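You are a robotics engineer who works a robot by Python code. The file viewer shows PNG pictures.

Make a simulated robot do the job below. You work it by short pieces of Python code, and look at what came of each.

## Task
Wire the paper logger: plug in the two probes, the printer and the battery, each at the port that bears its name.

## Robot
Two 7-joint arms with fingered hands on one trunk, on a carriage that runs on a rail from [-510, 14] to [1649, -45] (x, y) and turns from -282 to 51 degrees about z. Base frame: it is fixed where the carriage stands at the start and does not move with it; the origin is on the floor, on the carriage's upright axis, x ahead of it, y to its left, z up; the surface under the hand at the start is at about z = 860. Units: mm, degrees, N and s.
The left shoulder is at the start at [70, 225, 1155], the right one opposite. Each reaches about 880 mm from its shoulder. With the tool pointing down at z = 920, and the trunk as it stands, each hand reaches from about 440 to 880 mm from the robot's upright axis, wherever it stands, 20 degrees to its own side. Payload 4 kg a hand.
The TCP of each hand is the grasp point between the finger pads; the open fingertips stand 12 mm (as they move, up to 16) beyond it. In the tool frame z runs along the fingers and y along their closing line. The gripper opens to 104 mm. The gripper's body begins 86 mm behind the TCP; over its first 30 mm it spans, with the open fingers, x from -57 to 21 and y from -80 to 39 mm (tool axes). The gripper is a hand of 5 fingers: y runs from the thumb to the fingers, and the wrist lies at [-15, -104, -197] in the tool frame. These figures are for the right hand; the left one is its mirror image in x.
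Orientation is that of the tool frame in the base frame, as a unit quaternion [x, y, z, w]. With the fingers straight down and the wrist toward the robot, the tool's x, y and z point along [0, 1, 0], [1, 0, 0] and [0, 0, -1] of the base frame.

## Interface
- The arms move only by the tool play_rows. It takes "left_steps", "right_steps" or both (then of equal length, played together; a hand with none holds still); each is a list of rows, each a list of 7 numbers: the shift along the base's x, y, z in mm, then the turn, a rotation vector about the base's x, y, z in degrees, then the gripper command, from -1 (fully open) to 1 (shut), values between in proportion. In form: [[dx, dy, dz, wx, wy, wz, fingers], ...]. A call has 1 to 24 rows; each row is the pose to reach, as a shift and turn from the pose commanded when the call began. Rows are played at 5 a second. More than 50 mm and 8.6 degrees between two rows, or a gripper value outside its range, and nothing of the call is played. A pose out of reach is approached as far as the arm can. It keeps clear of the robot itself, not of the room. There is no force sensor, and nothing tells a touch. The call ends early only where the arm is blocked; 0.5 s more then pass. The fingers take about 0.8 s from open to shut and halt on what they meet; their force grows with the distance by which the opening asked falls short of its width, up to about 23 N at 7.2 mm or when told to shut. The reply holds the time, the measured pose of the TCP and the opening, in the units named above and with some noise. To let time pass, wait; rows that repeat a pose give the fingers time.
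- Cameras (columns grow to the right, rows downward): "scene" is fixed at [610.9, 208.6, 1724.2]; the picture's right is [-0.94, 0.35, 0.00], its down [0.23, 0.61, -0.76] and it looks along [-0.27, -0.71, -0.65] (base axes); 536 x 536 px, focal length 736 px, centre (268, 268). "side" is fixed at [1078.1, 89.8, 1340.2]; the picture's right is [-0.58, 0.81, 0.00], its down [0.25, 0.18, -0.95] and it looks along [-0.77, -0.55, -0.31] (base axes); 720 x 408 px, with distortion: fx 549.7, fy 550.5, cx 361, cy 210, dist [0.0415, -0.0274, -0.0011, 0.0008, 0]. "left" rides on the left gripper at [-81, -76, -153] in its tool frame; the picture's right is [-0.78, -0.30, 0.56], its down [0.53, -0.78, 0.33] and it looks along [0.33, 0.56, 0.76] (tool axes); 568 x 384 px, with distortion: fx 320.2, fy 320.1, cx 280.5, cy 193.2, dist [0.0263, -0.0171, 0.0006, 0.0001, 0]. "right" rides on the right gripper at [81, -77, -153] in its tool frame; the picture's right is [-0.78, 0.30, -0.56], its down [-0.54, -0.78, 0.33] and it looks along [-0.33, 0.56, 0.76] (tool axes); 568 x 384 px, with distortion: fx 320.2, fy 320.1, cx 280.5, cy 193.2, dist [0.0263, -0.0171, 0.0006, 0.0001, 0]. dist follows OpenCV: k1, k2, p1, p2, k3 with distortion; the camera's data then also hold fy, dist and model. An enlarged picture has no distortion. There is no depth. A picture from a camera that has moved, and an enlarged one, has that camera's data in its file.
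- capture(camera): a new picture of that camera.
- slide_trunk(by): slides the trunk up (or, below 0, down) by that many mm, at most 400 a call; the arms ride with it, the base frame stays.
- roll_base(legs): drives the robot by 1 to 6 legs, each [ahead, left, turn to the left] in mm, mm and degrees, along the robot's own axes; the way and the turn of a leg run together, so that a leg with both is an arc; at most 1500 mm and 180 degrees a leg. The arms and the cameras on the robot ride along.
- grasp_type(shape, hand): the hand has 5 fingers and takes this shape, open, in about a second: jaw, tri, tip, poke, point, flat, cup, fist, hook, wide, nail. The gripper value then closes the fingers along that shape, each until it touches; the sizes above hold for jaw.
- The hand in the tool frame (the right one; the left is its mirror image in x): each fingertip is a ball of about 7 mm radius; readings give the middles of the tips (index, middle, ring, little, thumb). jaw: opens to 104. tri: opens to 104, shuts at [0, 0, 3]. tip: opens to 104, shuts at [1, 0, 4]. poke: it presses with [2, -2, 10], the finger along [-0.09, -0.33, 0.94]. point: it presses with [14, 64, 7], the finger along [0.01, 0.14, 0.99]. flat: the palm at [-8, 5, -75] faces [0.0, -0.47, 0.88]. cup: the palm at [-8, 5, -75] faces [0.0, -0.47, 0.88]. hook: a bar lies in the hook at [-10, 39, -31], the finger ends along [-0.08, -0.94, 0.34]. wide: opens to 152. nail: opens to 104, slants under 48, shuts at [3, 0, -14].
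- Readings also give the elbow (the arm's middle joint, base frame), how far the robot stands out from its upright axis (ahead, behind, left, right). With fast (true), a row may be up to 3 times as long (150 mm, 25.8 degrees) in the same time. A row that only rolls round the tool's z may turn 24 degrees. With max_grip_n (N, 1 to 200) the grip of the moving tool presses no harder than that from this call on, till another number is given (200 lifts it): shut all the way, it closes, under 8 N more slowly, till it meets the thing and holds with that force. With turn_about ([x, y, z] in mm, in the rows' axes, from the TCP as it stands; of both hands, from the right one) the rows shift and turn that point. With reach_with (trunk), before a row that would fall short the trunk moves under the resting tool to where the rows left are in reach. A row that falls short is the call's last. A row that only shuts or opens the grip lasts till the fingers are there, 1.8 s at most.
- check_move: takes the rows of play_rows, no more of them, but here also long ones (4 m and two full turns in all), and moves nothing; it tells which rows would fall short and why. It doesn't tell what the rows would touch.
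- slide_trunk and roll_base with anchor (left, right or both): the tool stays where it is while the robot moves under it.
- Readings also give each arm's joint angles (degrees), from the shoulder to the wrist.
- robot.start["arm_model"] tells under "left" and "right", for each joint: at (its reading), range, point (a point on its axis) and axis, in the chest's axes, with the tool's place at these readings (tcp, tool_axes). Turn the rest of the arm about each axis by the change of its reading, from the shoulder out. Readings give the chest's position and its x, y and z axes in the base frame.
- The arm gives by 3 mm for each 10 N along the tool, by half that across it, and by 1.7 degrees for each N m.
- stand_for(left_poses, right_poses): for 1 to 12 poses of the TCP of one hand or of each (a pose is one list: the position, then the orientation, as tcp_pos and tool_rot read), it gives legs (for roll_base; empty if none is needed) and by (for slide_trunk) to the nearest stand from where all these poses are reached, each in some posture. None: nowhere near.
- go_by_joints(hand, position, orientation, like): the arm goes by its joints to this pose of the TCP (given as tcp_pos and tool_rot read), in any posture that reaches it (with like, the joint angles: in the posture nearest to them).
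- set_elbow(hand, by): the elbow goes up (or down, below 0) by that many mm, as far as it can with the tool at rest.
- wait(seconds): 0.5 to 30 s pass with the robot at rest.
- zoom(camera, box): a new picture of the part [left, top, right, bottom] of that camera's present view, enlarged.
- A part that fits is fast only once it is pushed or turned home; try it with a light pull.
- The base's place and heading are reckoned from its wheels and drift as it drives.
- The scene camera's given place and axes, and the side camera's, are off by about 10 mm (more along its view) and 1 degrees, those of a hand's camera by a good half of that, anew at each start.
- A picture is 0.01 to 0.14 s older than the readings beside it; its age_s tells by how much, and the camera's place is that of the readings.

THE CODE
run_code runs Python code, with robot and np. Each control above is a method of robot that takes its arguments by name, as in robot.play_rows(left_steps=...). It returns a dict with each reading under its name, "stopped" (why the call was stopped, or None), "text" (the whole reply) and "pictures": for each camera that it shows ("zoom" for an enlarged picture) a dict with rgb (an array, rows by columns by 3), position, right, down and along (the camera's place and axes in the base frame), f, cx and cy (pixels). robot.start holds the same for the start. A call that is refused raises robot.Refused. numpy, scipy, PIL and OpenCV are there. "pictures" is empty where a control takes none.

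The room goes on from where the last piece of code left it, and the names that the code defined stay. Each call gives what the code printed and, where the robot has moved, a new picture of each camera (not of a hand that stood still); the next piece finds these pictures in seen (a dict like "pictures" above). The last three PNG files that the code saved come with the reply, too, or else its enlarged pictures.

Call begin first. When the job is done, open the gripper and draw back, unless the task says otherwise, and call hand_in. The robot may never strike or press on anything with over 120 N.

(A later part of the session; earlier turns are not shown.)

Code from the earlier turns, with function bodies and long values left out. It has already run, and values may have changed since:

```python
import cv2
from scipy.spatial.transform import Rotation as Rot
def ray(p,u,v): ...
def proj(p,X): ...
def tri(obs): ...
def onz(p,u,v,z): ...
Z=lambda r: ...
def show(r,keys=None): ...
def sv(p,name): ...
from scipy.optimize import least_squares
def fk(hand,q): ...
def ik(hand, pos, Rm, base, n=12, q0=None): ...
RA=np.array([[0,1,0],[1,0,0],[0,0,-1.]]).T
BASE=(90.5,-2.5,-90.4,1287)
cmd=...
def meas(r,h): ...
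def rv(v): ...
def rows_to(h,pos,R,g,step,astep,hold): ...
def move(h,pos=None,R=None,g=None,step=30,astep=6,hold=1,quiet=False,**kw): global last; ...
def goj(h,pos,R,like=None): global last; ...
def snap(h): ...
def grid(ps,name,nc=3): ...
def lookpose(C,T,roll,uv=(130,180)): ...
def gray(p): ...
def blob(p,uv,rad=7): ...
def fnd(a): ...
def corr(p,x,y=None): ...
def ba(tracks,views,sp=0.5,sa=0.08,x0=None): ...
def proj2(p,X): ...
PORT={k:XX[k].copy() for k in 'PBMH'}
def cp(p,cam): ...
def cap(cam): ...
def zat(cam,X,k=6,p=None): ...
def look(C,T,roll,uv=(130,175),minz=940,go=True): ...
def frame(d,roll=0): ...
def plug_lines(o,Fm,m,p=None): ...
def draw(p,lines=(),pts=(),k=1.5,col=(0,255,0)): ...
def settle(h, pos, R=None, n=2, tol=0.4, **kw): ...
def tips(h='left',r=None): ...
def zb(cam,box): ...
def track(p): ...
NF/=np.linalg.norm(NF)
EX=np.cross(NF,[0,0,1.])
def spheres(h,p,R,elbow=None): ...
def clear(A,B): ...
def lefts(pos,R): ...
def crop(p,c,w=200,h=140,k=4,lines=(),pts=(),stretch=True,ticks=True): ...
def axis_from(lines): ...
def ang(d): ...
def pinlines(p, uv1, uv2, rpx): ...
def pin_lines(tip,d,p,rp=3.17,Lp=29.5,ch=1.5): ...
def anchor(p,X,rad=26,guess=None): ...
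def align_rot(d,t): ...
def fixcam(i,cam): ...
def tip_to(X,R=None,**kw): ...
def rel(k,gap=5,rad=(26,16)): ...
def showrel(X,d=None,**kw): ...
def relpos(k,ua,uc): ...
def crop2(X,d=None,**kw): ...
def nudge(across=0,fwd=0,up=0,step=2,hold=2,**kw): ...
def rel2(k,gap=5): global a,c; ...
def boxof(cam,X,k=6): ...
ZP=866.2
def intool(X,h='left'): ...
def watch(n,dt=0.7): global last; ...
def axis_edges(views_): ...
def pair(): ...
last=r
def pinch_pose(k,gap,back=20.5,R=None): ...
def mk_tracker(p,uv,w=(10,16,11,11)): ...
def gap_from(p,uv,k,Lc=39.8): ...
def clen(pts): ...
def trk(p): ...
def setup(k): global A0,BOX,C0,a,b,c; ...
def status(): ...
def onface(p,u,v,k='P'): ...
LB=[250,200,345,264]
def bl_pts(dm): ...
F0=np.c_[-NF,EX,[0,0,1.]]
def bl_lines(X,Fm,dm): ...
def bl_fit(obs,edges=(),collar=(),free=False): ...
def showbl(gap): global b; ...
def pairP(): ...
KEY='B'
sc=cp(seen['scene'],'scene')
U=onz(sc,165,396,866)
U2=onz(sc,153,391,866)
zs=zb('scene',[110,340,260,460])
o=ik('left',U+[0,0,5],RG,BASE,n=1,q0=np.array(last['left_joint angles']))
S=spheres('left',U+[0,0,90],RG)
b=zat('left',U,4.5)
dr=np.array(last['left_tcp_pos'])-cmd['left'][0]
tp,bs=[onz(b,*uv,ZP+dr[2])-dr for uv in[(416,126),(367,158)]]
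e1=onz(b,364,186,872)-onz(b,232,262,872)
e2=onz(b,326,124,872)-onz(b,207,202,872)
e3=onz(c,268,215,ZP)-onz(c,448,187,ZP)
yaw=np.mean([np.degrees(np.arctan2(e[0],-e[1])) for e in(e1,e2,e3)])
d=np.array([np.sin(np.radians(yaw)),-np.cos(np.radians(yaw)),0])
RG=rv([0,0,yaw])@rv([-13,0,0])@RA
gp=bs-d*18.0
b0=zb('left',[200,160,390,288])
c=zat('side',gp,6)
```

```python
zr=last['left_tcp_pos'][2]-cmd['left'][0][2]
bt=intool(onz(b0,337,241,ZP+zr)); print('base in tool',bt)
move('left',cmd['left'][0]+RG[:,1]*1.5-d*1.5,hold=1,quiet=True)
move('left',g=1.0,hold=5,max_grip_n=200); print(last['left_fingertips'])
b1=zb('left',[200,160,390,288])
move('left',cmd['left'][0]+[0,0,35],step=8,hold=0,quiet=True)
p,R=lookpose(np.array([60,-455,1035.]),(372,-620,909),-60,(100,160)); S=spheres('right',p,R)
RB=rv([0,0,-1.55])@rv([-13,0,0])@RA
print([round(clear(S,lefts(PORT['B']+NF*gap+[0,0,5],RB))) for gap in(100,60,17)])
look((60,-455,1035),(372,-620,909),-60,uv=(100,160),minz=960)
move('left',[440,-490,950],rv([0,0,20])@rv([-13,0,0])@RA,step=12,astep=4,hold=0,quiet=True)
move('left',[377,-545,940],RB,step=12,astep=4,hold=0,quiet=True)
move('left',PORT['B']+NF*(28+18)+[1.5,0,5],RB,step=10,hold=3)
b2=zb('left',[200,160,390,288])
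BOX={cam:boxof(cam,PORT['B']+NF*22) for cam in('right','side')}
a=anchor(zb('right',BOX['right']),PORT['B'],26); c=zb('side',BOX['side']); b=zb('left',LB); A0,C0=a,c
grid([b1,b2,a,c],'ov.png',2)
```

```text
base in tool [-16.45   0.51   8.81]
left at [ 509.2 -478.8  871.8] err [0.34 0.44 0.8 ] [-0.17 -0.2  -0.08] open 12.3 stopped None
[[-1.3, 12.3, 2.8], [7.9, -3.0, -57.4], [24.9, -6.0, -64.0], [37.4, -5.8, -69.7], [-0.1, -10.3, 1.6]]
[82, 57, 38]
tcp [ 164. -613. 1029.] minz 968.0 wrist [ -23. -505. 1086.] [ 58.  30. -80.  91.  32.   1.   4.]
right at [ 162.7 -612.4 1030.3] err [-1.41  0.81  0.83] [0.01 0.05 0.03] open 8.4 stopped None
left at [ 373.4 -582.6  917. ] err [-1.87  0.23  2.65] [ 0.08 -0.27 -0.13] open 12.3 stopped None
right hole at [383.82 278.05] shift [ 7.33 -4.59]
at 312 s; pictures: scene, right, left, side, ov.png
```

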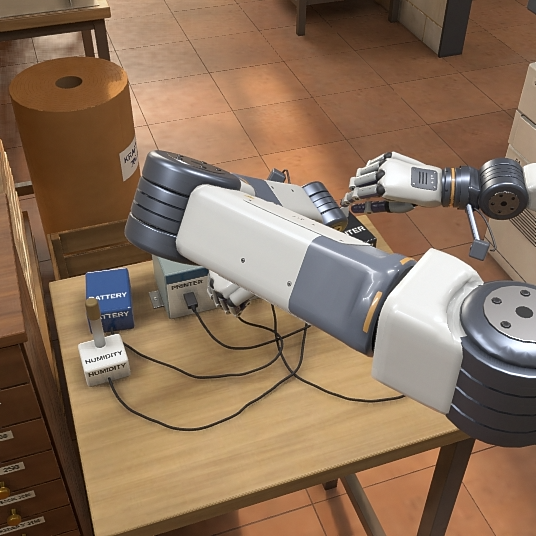

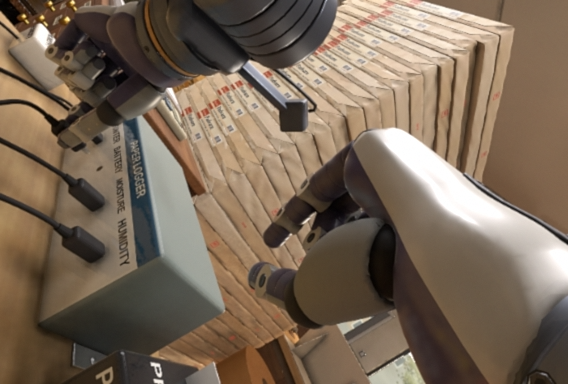

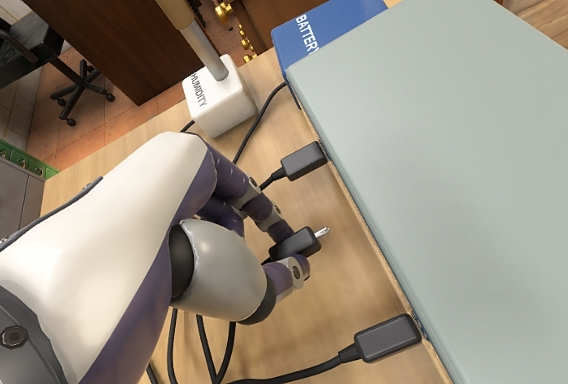

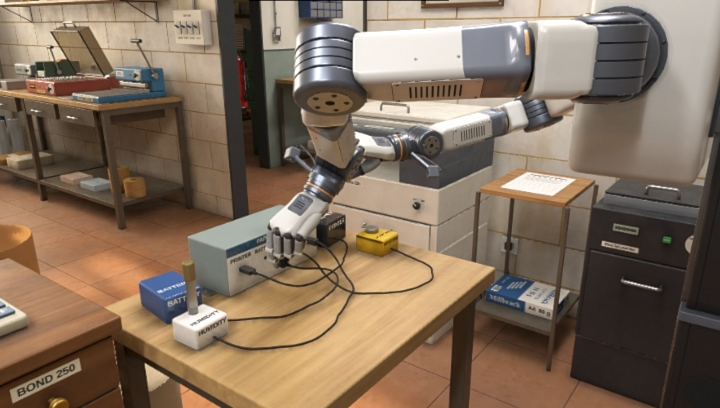

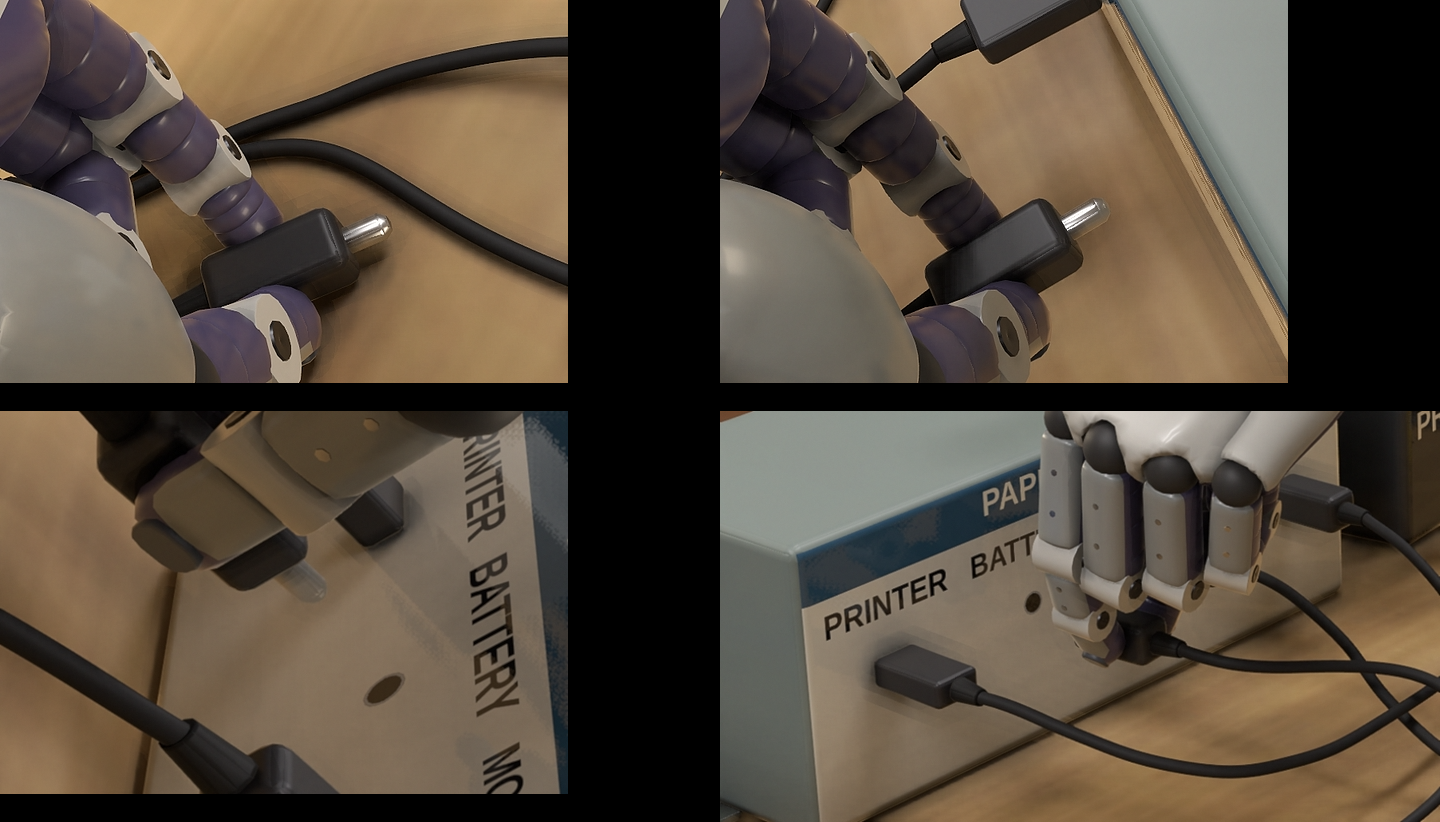

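```python
b=zb('left',[255,205,350,269]); a2=zat('right',PORT['B']+NF*42,6); a2['cx']+=a['cx']-zb('right',BOX['right'])['cx']; a2['cy']+=a['cy']-zb('right',BOX['right'])['cy']
grid([crop(a,(270,155),168,114,5),crop(b,(290,191),420,285,2),crop(a2,(284,191),560,380,1.5),crop(c,(425,225),140,95,6)],'ov.png',2)
```

```text
at 312 s; pictures: ov.png
```

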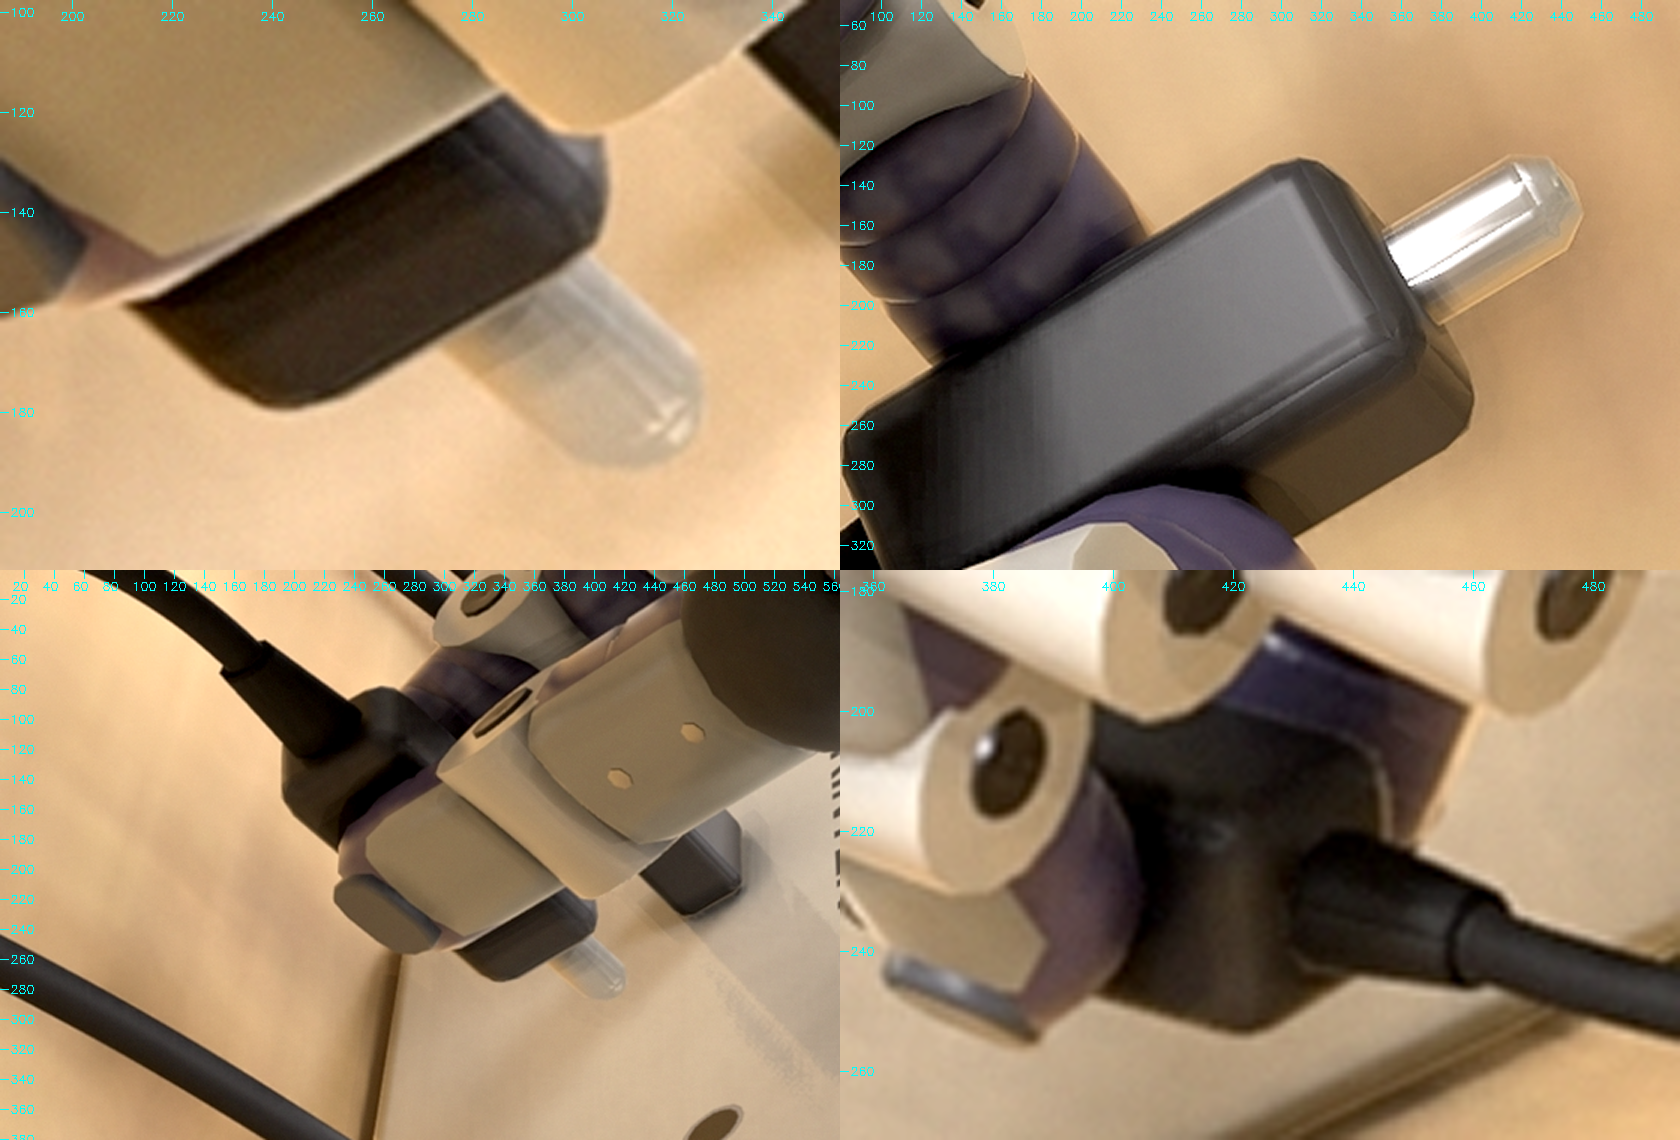

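```python
def ax_fit(tips_,collars,bpts=None,bedge=None,Lc=48.9):
    def res(x):
        d=F0@rv([0,x[3],x[4]])@[1,0,0]; out=[]
        for p,uv in tips_: out+=list(proj2(p,x[:3])[0]-uv)
        for p,uv in collars: out+=list(proj2(p,x[:3]-d*x[5])[0]-uv)
        if bpts is not None: out+=list(proj2(b,x[:3])[0]+x[6:8]-bpts)
        if bedge is not None:
            n=np.cross(ray(b,*bedge[0])[1],ray(b,*bedge[1])[1]); out.append(np.degrees(n@d/np.linalg.norm(n))/0.5)
        return np.r_[out,(x[5]-Lc)/0.4,x[6:8]/10]
    s=least_squares(res,np.r_[PORT[KEY]+NF*15,0,0,Lc,0,0]); x=s.x; e=x[:3]-PORT[KEY]; d=F0@rv([0,x[3],x[4]])@[1,0,0]
    print('tip across %.2f gap %.2f up %.2f'%(e@EX,e@NF,e[2]),ang(d),x[5:],s.fun.round(1)); return x[:3],d
tip,d=ax_fit([(a,(319,182.5))],[(a2,(167,59)),(c,(461,237.5))],(441,141),[(91,254),(298,129)])
TT=cmd['left'][1].T@(tip-cmd['left'][0]); print(TT)
Rn=align_rot(d,-NF)@cmd['left'][1]; print(np.degrees(Rot.from_matrix(Rn@RA.T).as_rotvec()))
tip_to(PORT['B']+NF*6,Rn,step=4,astep=2,hold=3)
PB=dict(rp=2.55,Lp=9.6,ch=1.3)
def showB(gap):
    global b,a2
    rel2('B'); b=zb('left',[255,205,350,269]); X=PORT['B']+NF*gap
    grid([crop(a,proj2(a,X)[0],140,95,6,pin_lines(X,-NF,a,**PB)),crop(c,proj2(c,X+NF*30)[0],140,95,6,pts=[X+NF*48.9]),crop(a,proj2(a,X)[0],140,95,6),crop(a,proj2(a,X+NF*48.9)[0],140,95,6,pts=[X+NF*48.9])],'ov.png',2)
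showB(6)
```

```text
tip across 4.83 gap 17.92 up 1.95 yaw 5.5 pitch 0.9 [48.89 15.98 -1.29] [ 0.1  0.3  0.2 -0.1  0.1  0.3 -0.2  0.  -0.2 -0.   1.6 -0.1]
[-26.72   3.33   9.3 ]
[-12.12   0.78  -6.98]
left at [ 372.6 -594.7  913.5] err [-0.22 -0.15  0.67] [-0.23  0.07  0.23] open 11.8 stopped None
at 314 s; pictures: scene, left, side, ov.png
```

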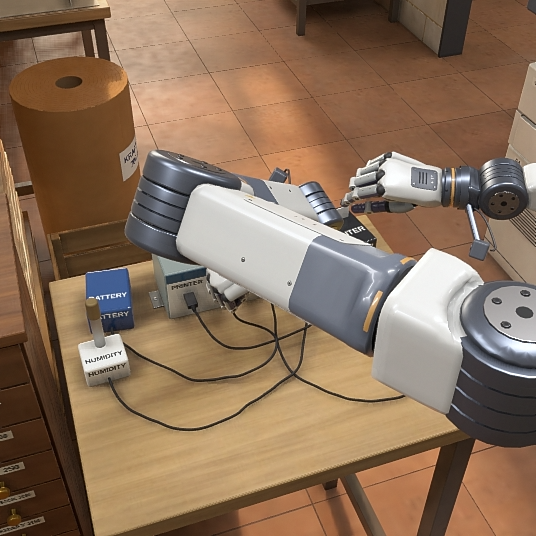

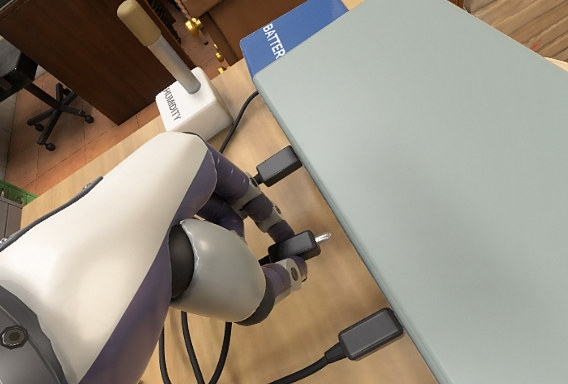

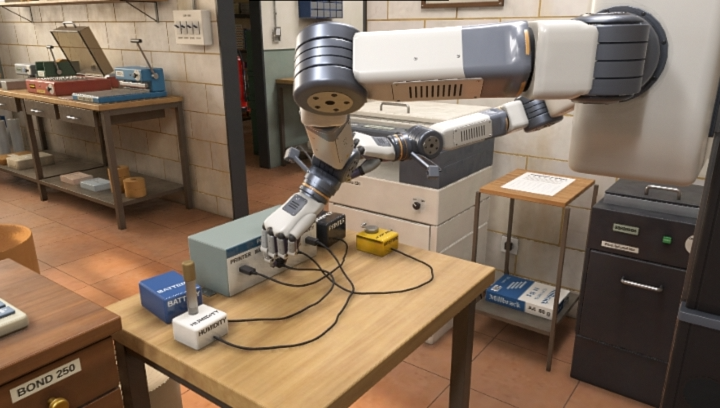

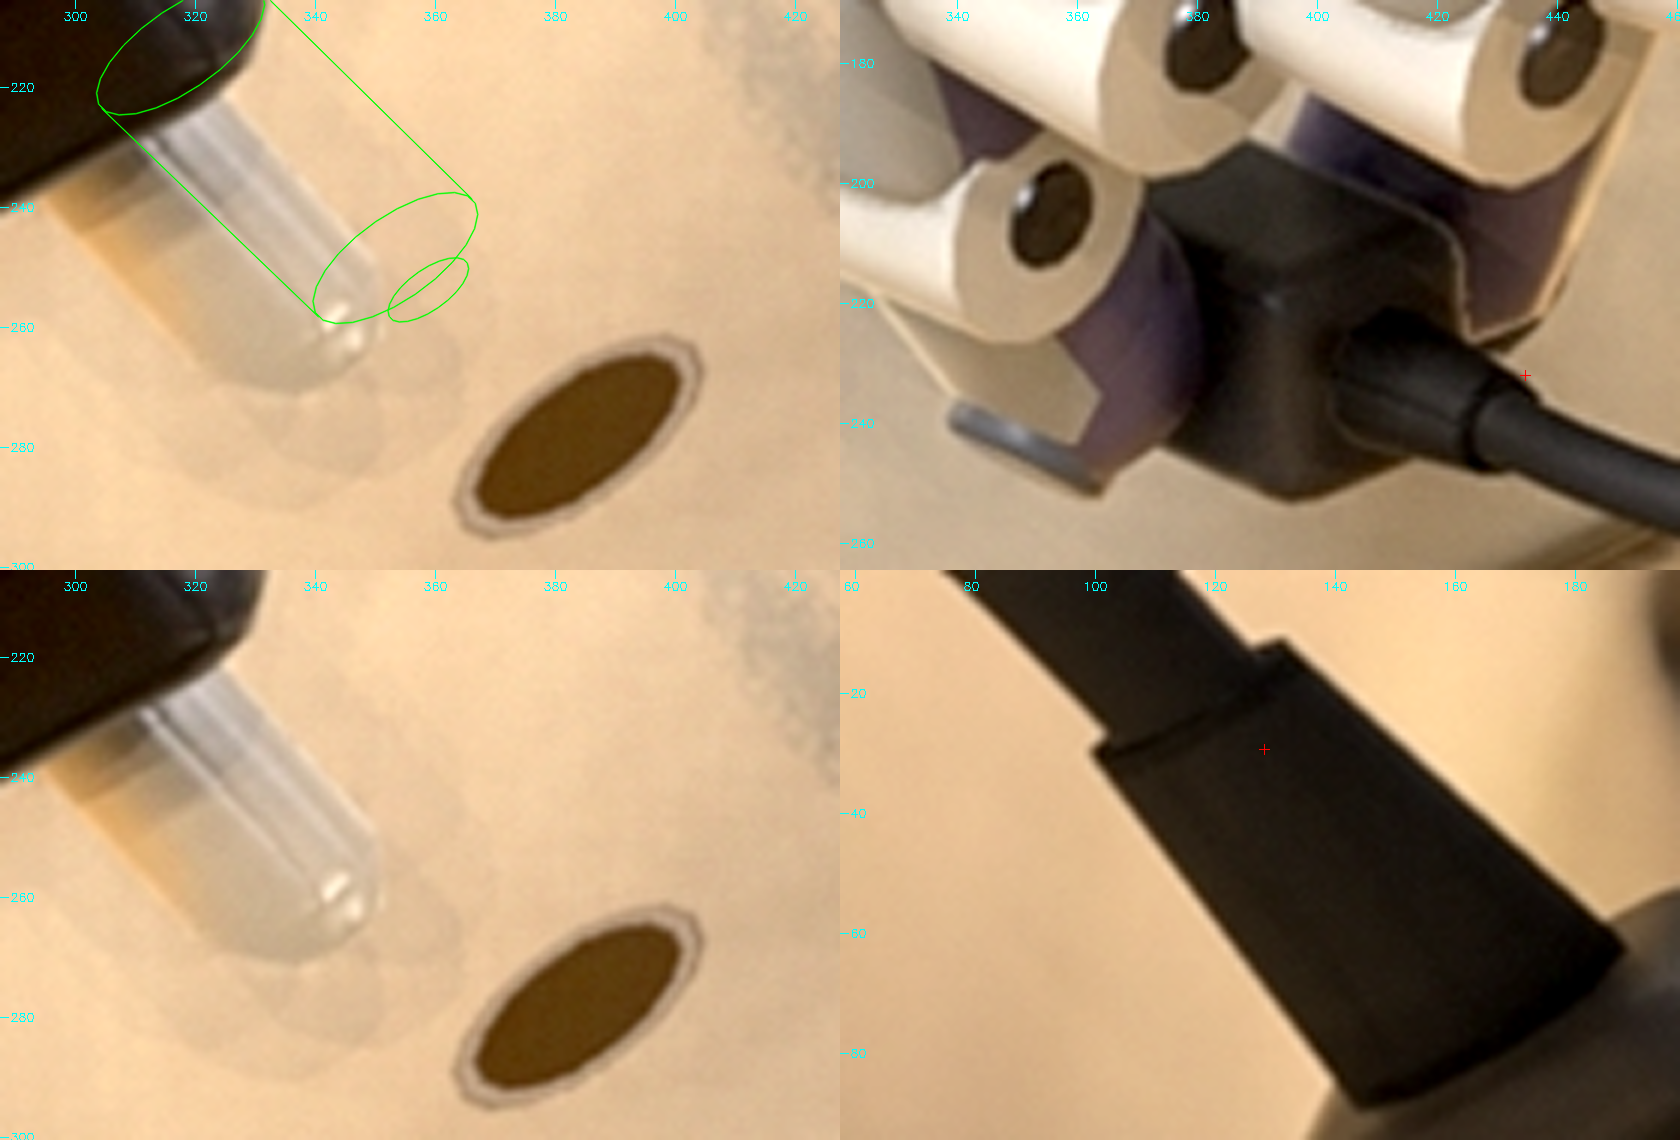

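```python
g0=gray(b); T=g0[130:230,380:480]
def trk(p):
    m=cv2.matchTemplate(gray(p),T,cv2.TM_CCOEFF_NORMED); _,s,_,l=cv2.minMaxLoc(m); return (l[0]-380,l[1]-130,round(s,2))
LB=[255,205,350,269]
watch(4)
rel2('B'); b=zb('left',LB)
grid([crop(a,(330,250),140,95,6),crop(c,(400,220),140,95,6),crop(b,(290,200),420,285,2),crop(a,(130,48),140,95,6)],'ov.png',2)
```

```text
314.4 (-1, -8, 0.97) [-1.3 12.3  2.8] [  8.2  -2.4 -58.9] [ 25.5  -4.  -65.9] [ -1.  -11.    1.6] 11.9
315.1 (-1, -8, 0.97) [-1.3 12.3  2.8] [  8.2  -2.4 -58.9] [ 25.5  -4.  -65.9] [ -1.  -11.    1.6] 11.9
315.8 (-1, -8, 0.97) [-1.3 12.3  2.8] [  8.2  -2.4 -58.9] [ 25.5  -4.  -65.9] [ -1.  -11.    1.6] 11.9
316.5 (-1, -8, 0.97) [-1.3 12.3  2.8] [  8.2  -2.4 -58.9] [ 25.5  -4.  -65.9] [ -1.  -11.    1.6] 11.9
at 317 s; pictures: scene, side, ov.png
```

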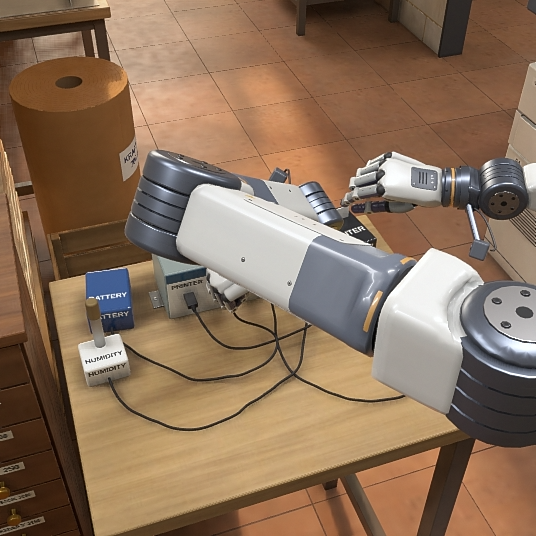

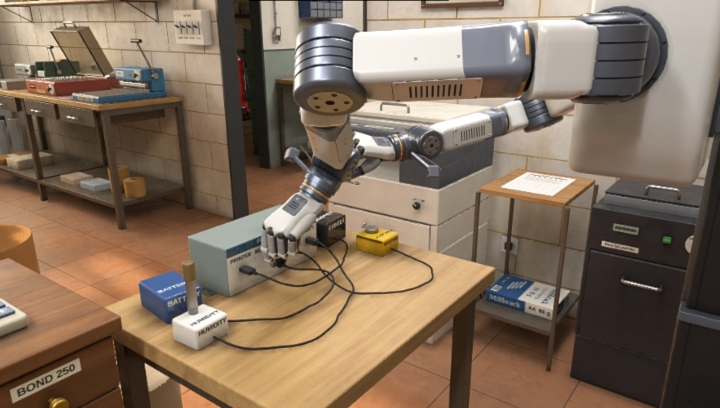

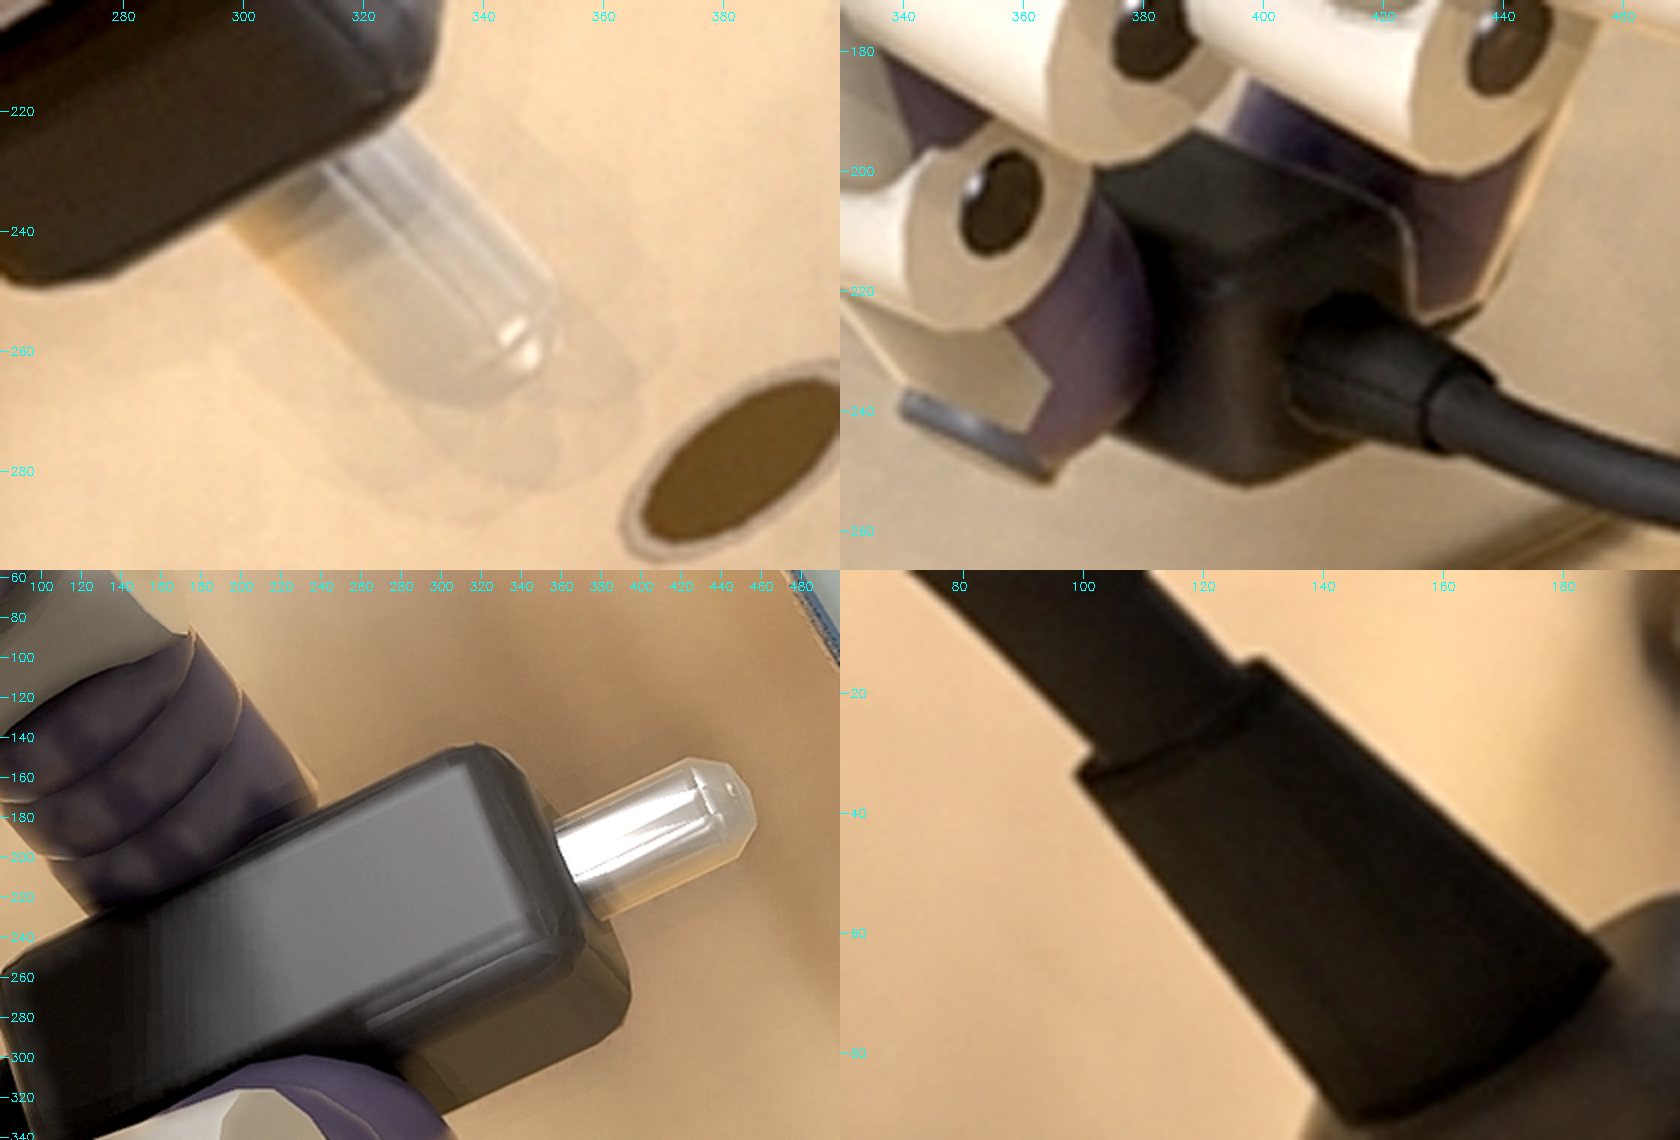

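```python
tip,d=ax_fit([(a,(343.5,261.3))],[(a,(114,24)),(c,(432,238))],(449,168),[(95,245),(302,146)])
TT=cmd['left'][1].T@(tip-cmd['left'][0]); print(TT)
Rn=align_rot(d,-NF)@cmd['left'][1]; print(np.degrees(Rot.from_matrix(Rn@RA.T).as_rotvec()))
tip_to(PORT['B']+NF*4,Rn,step=2,astep=1,hold=3); print(trk(zb('left',LB)))
showB(4)
```

```text
tip across -2.58 gap 7.31 up -1.75 yaw -5.3 pitch -0.2 [48.76 15.99 -4.95] [ 0.1  0.5  0.7 -0.3  0.8  1.6 -0.2  0.  -0.5 -0.3  1.6 -0.5]
[-25.32   0.64  10.79]
[-12.29   0.22  -1.7 ]
left at [ 373.1 -597.   915.7] err [0.29 0.78 1.19] [-0.05  0.1  -0.1 ] open 11.9 stopped None
(0, -9, 0.92)
at 319 s; pictures: scene, left, side, ov.png
```

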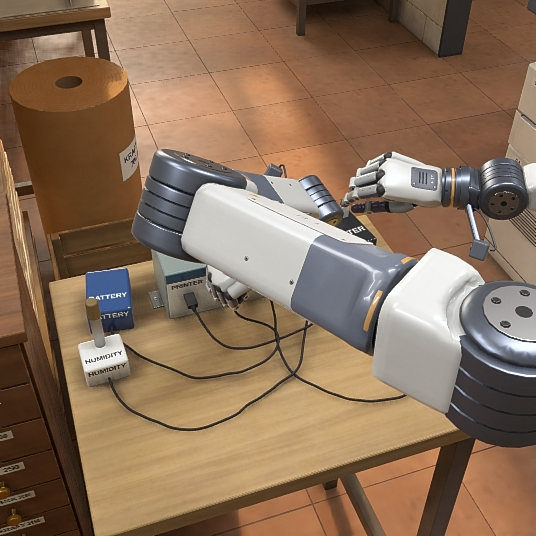

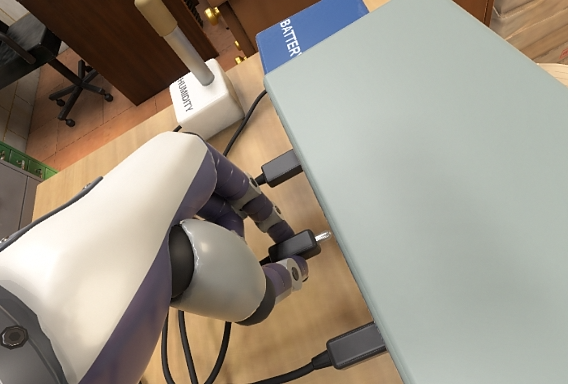

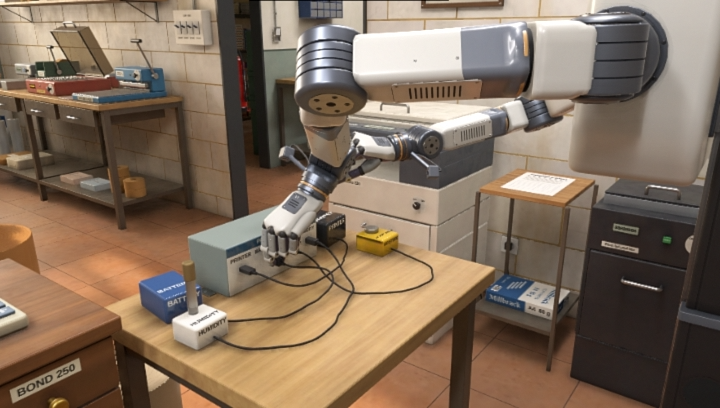

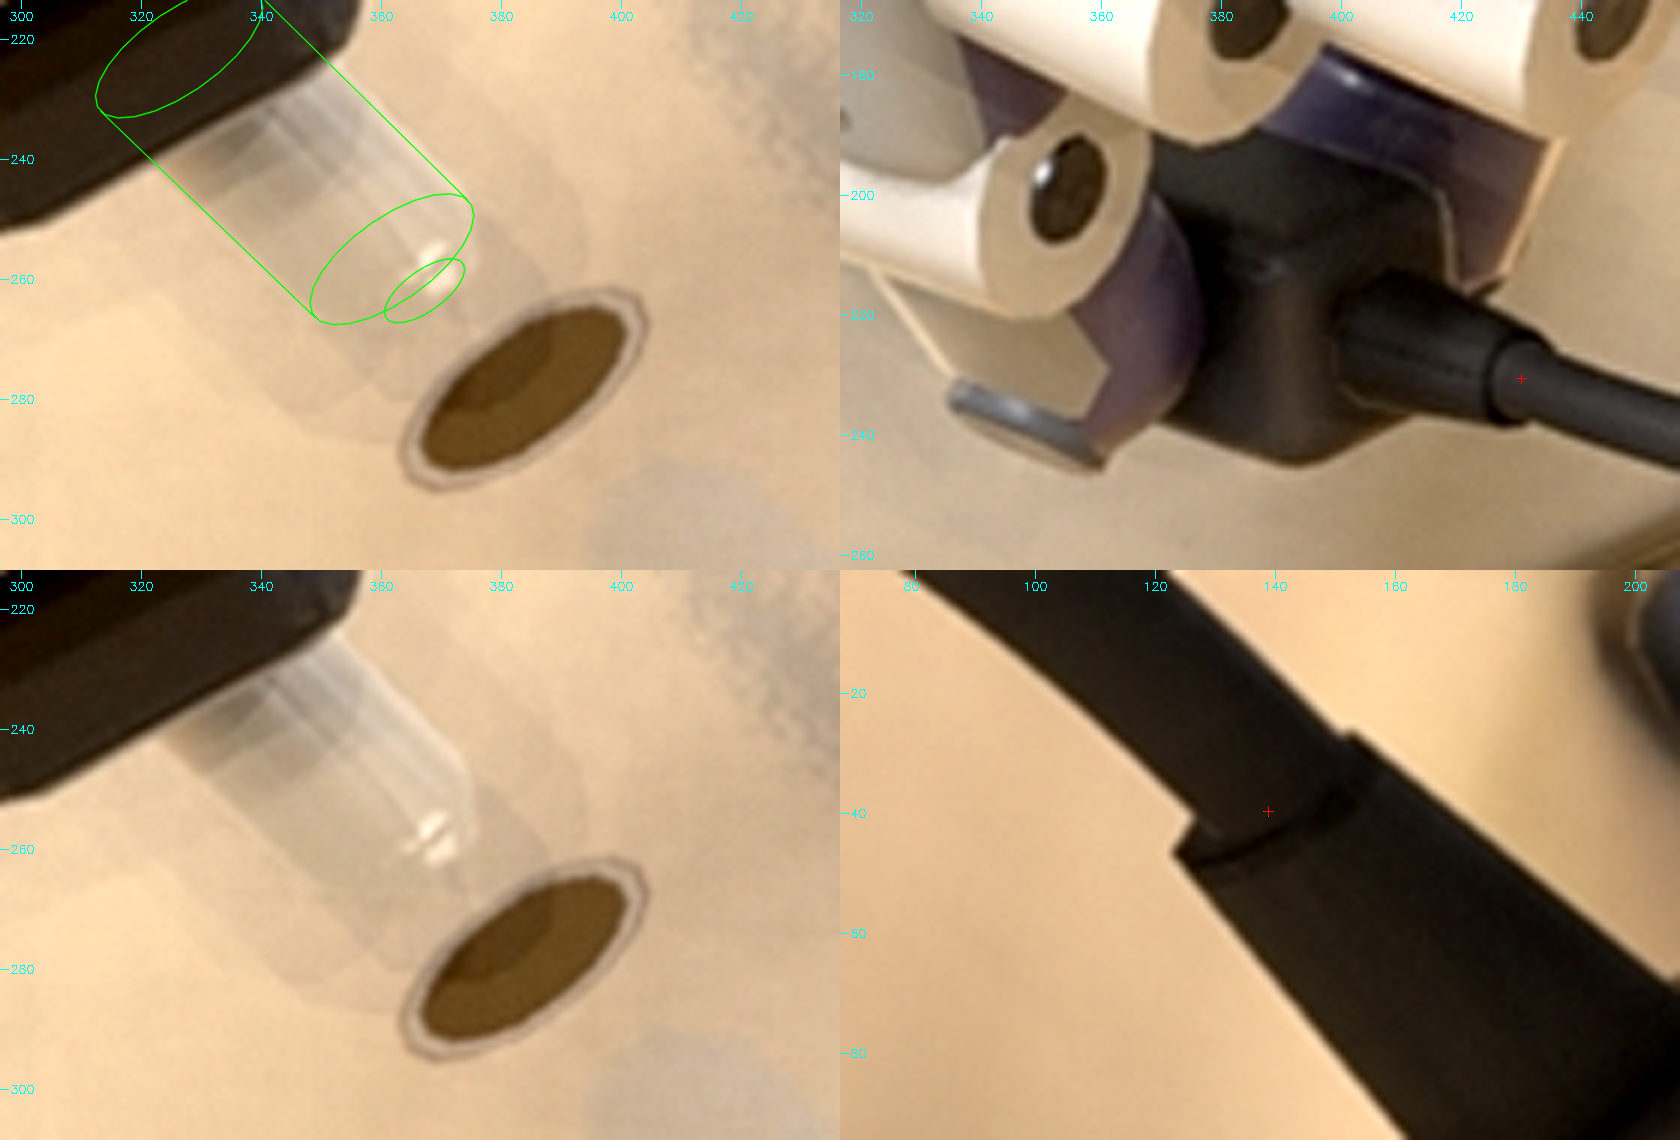

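```python
def pairB():
    rel2('B')
    return np.vstack([crop(a,proj2(a,PORT[KEY])[0]+[-18,-15],110,85,3.5,ticks=False),crop(c,proj2(c,PORT[KEY]+NF*35)[0],128,80,3,ticks=False)[:,:384][:, :384]][:1]+[np.pad(crop(c,proj2(c,PORT[KEY]+NF*35)[0],128,80,3,ticks=False),((0,0),(0,1),(0,0)))])
seq=[]
nudge(0,3.4,0,step=1.2,hold=1); seq.append(pairB())
for i in range(3):
    nudge(0,0.8,0,hold=1); seq.append(pairB()); print(np.array(last['left_fingertips'])[[0,4]].ravel())
grid(seq,'ov.png',4)
```

```text
left at [ 371.9 -601.3  913.3] err [-0.82 -0.13 -1.21] [-0.05  0.1  -0.1 ] open 11.9 stopped None
left at [ 372.7 -602.1  915. ] err [ 0.01 -0.13  0.49] [-0.05  0.1  -0.1 ] open 11.9 stopped None
[ -1.3  12.3   2.8  -1.  -11.    1.6]
left at [ 372.2 -601.5  914.6] err [-0.47  1.27  0.09] [-0.05  0.1  -0.1 ] open 11.9 stopped None
[ -1.3  12.3   2.8  -1.  -11.    1.6]
left at [ 373.  -601.7  914.6] err [0.35 1.87 0.09] [-0.05  0.1  -0.1 ] open 11.9 stopped None
[ -1.3  12.3   2.8  -1.  -11.    1.6]
at 321 s; pictures: scene, left, side, ov.png
```

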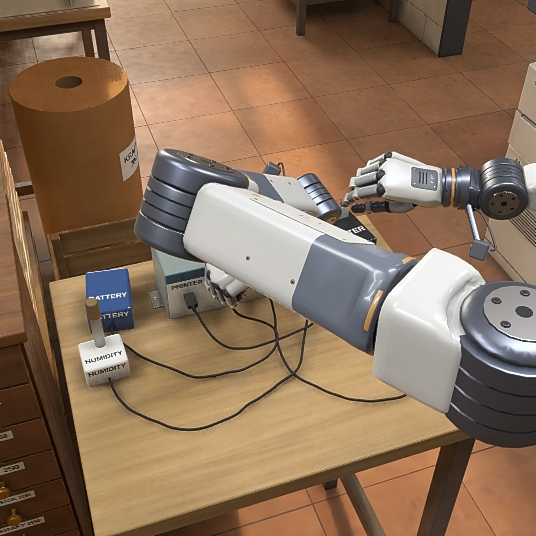

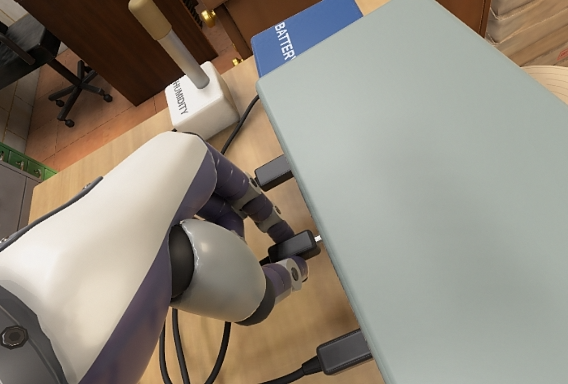

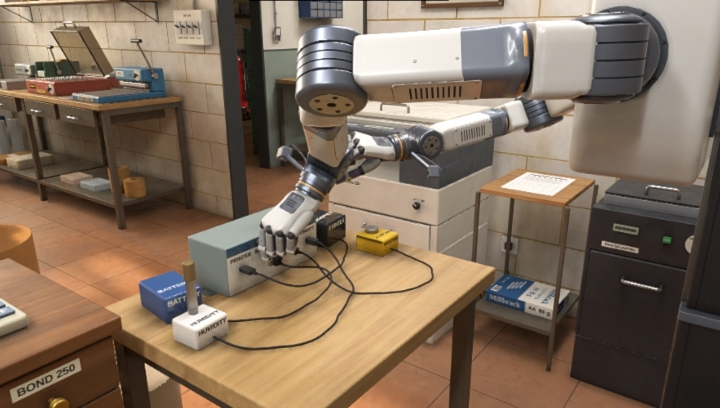

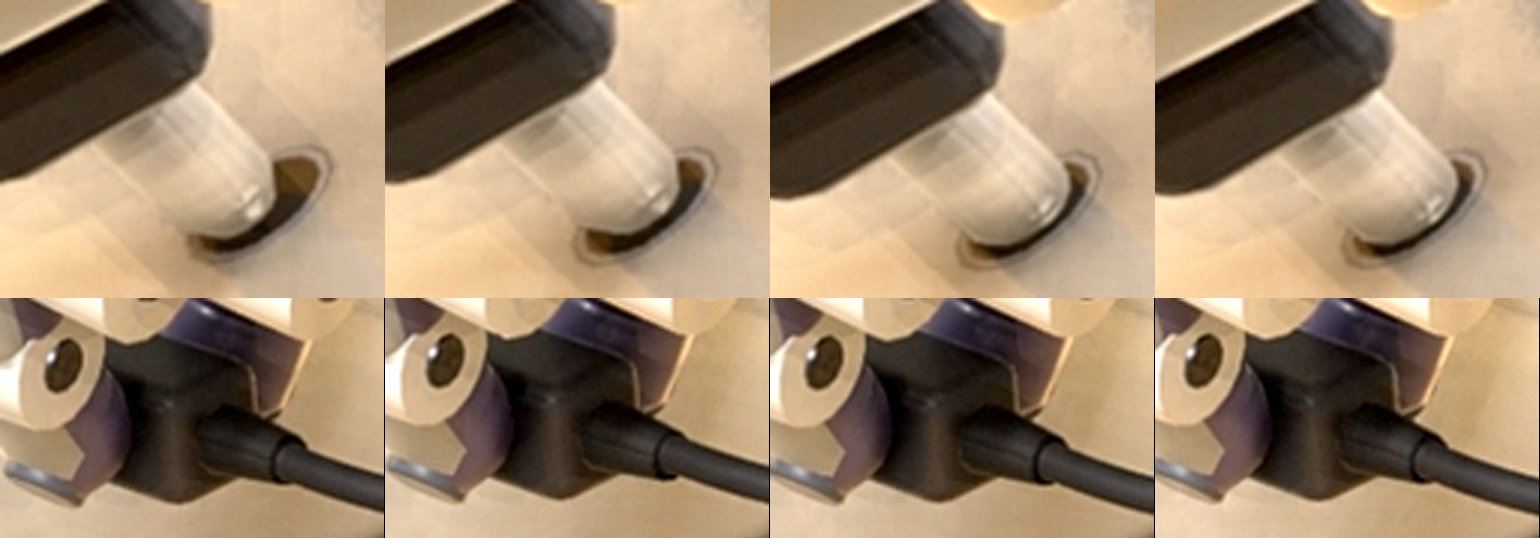

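```python
seq=[]
for i in range(4):
    nudge(0,0.9,0,hold=1); seq.append(pairB()); print(np.array(last['left_fingertips'])[[0,4]].ravel())
grid(seq,'ov.png',4)
```

```text
left at [ 373.8 -602.3  913.7] err [ 1.17  2.17 -0.81] [-0.05  0.1  -0.1 ] open 11.9 stopped None
[ -1.3  12.3   2.8  -1.  -11.    1.6]
left at [ 374.2 -603.9  913.7] err [ 1.6   1.47 -0.81] [-0.05  0.1  -0.1 ] open 11.9 stopped None
[ -1.3  12.3   2.8  -0.2 -10.5   1.8]
left at [ 373.9 -604.2  913.9] err [ 1.32  2.07 -0.61] [0.03 0.2  0.06] open 11.9 stopped None
[ -1.3  12.3   2.8  -1.7 -11.    2.1]
left at [ 373.7 -605.4  915.1] err [1.15 1.77 0.59] [0.03 0.03 0.07] open 11.8 stopped None
[ -1.3  12.3   2.8  -0.2 -11.    2.1]
at 324 s; pictures: scene, left, side, ov.png
```

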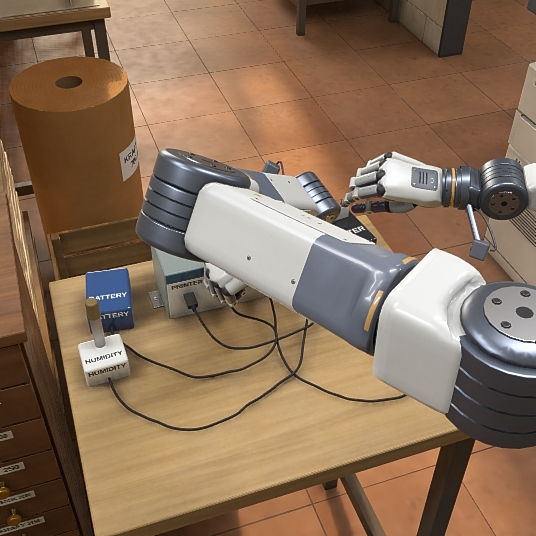

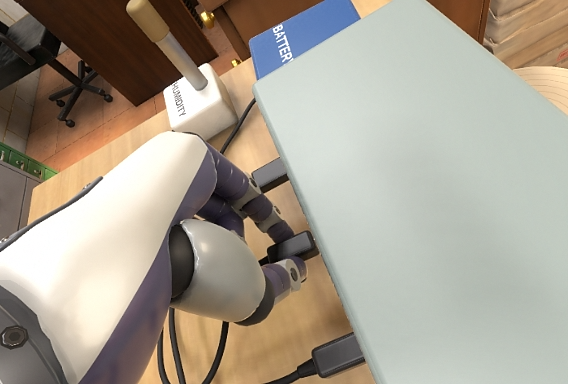

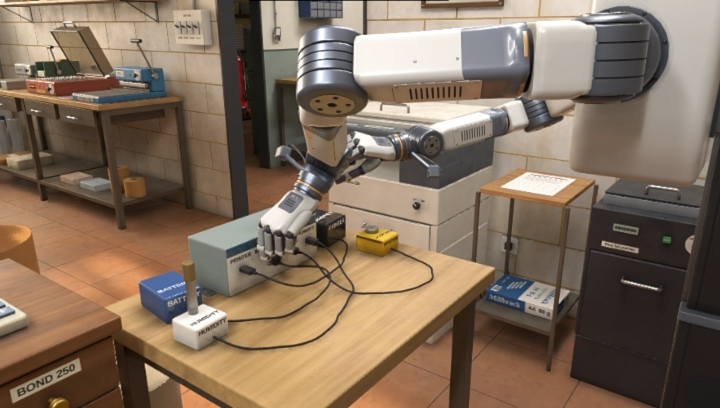

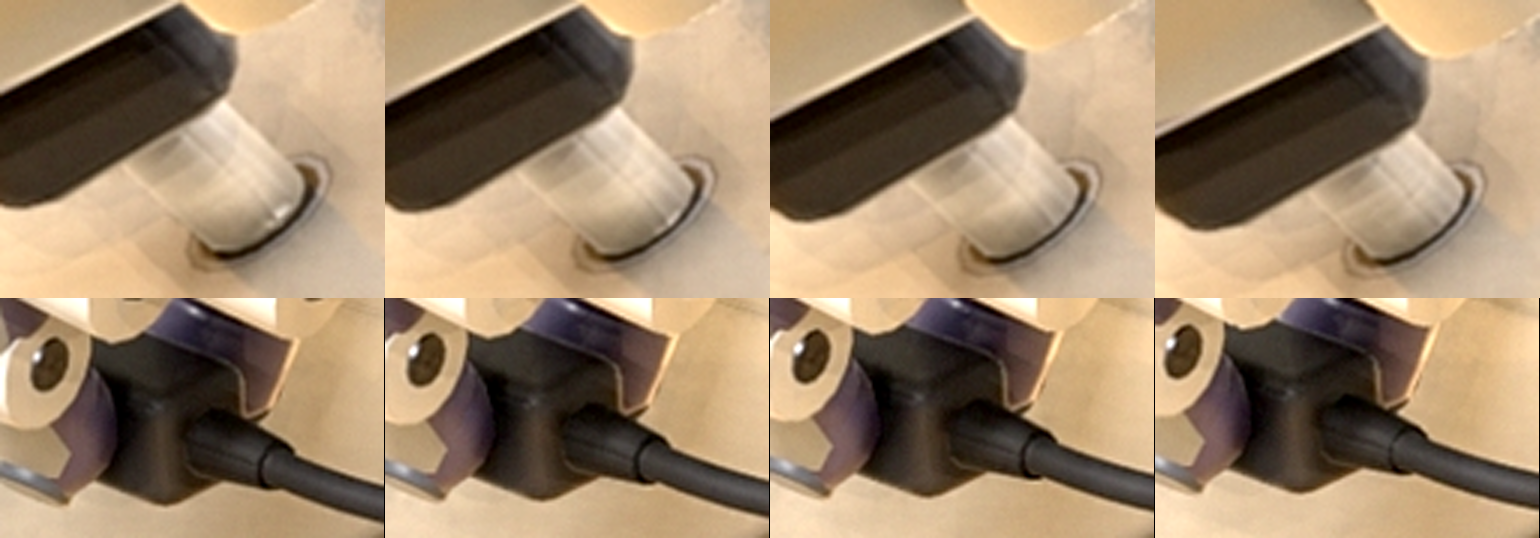

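```python
uv0=proj2(a,PORT['B']+NF*(48.9-3.5))[0]; print(uv0)
LC=39.3; ta=mk_tracker(a,uv0,w=(26,26,26,26))
seq=[]
for i in range(8):
    nudge(0,1.4,0,step=0.8,hold=1); status(); seq.append(pairB())
grid(seq,'ov.png',4)
```

```text
[177.36  77.19]
left at [ 373.4 -605.8  915.4] err [0.88 2.77 0.89] [0.03 0.03 0.07] open 11.8 stopped None
   gap 5.37 (match 0.035) index [-1.3 12.3  2.8] thumb [ -0.2 -11.    2.1]
left at [ 373.2 -606.9  914.6] err [0.72 3.07 0.09] [0.11 0.11 0.06] open 11.8 stopped None
   gap 4.66 (match 0.041) index [-1.3 12.3  2.8] thumb [ -0.2 -11.    2.1]
left at [ 372.9 -607.1  915.1] err [0.46 4.27 0.59] [0.27 0.11 0.06] open 11.8 stopped None
   gap 4.48 (match 0.006) index [-1.3 12.3  2.8] thumb [  1.5 -11.2   2.7]
left at [ 373.4 -608.4  914.4] err [ 1.    4.37 -0.11] [0.27 0.11 0.06] open 11.8 stopped None
   gap 3.62 (match 0.025) index [-1.3 12.3  2.8] thumb [  1.5 -11.2   2.7]
left at [ 373.1 -608.3  914.3] err [ 0.73  5.87 -0.21] [0.27 0.11 0.06] open 11.8 stopped None
   gap 3.36 (match 0.030) index [-1.3 12.3  2.8] thumb [  1.5 -11.2   2.7]
left at [ 372.6 -608.3  913.6] err [ 0.27  7.27 -0.91] [ 0.36  0.02 -0.01] open 11.8 stopped None
   gap 3.25 (match 0.060) index [-1.3 12.3  2.8] thumb [  1.5 -11.2   2.7]
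left at [ 372.8 -611.4  914.3] err [ 0.51  5.57 -0.21] [0.27 0.11 0.06] open 11.8 stopped None
   gap -0.32 (match 0.037) index [-1.3 12.3  2.8] thumb [ -0.4 -10.3   2.5]
left at [ 372.8 -611.9  914.1] err [ 0.55  6.47 -0.41] [0.27 0.11 0.06] open 11.8 stopped None
   gap -1.16 (match 0.060) index [-1.3 12.3  2.8] thumb [ -0.4 -10.3   2.5]
at 329 s; pictures: scene, left, side, ov.png
```

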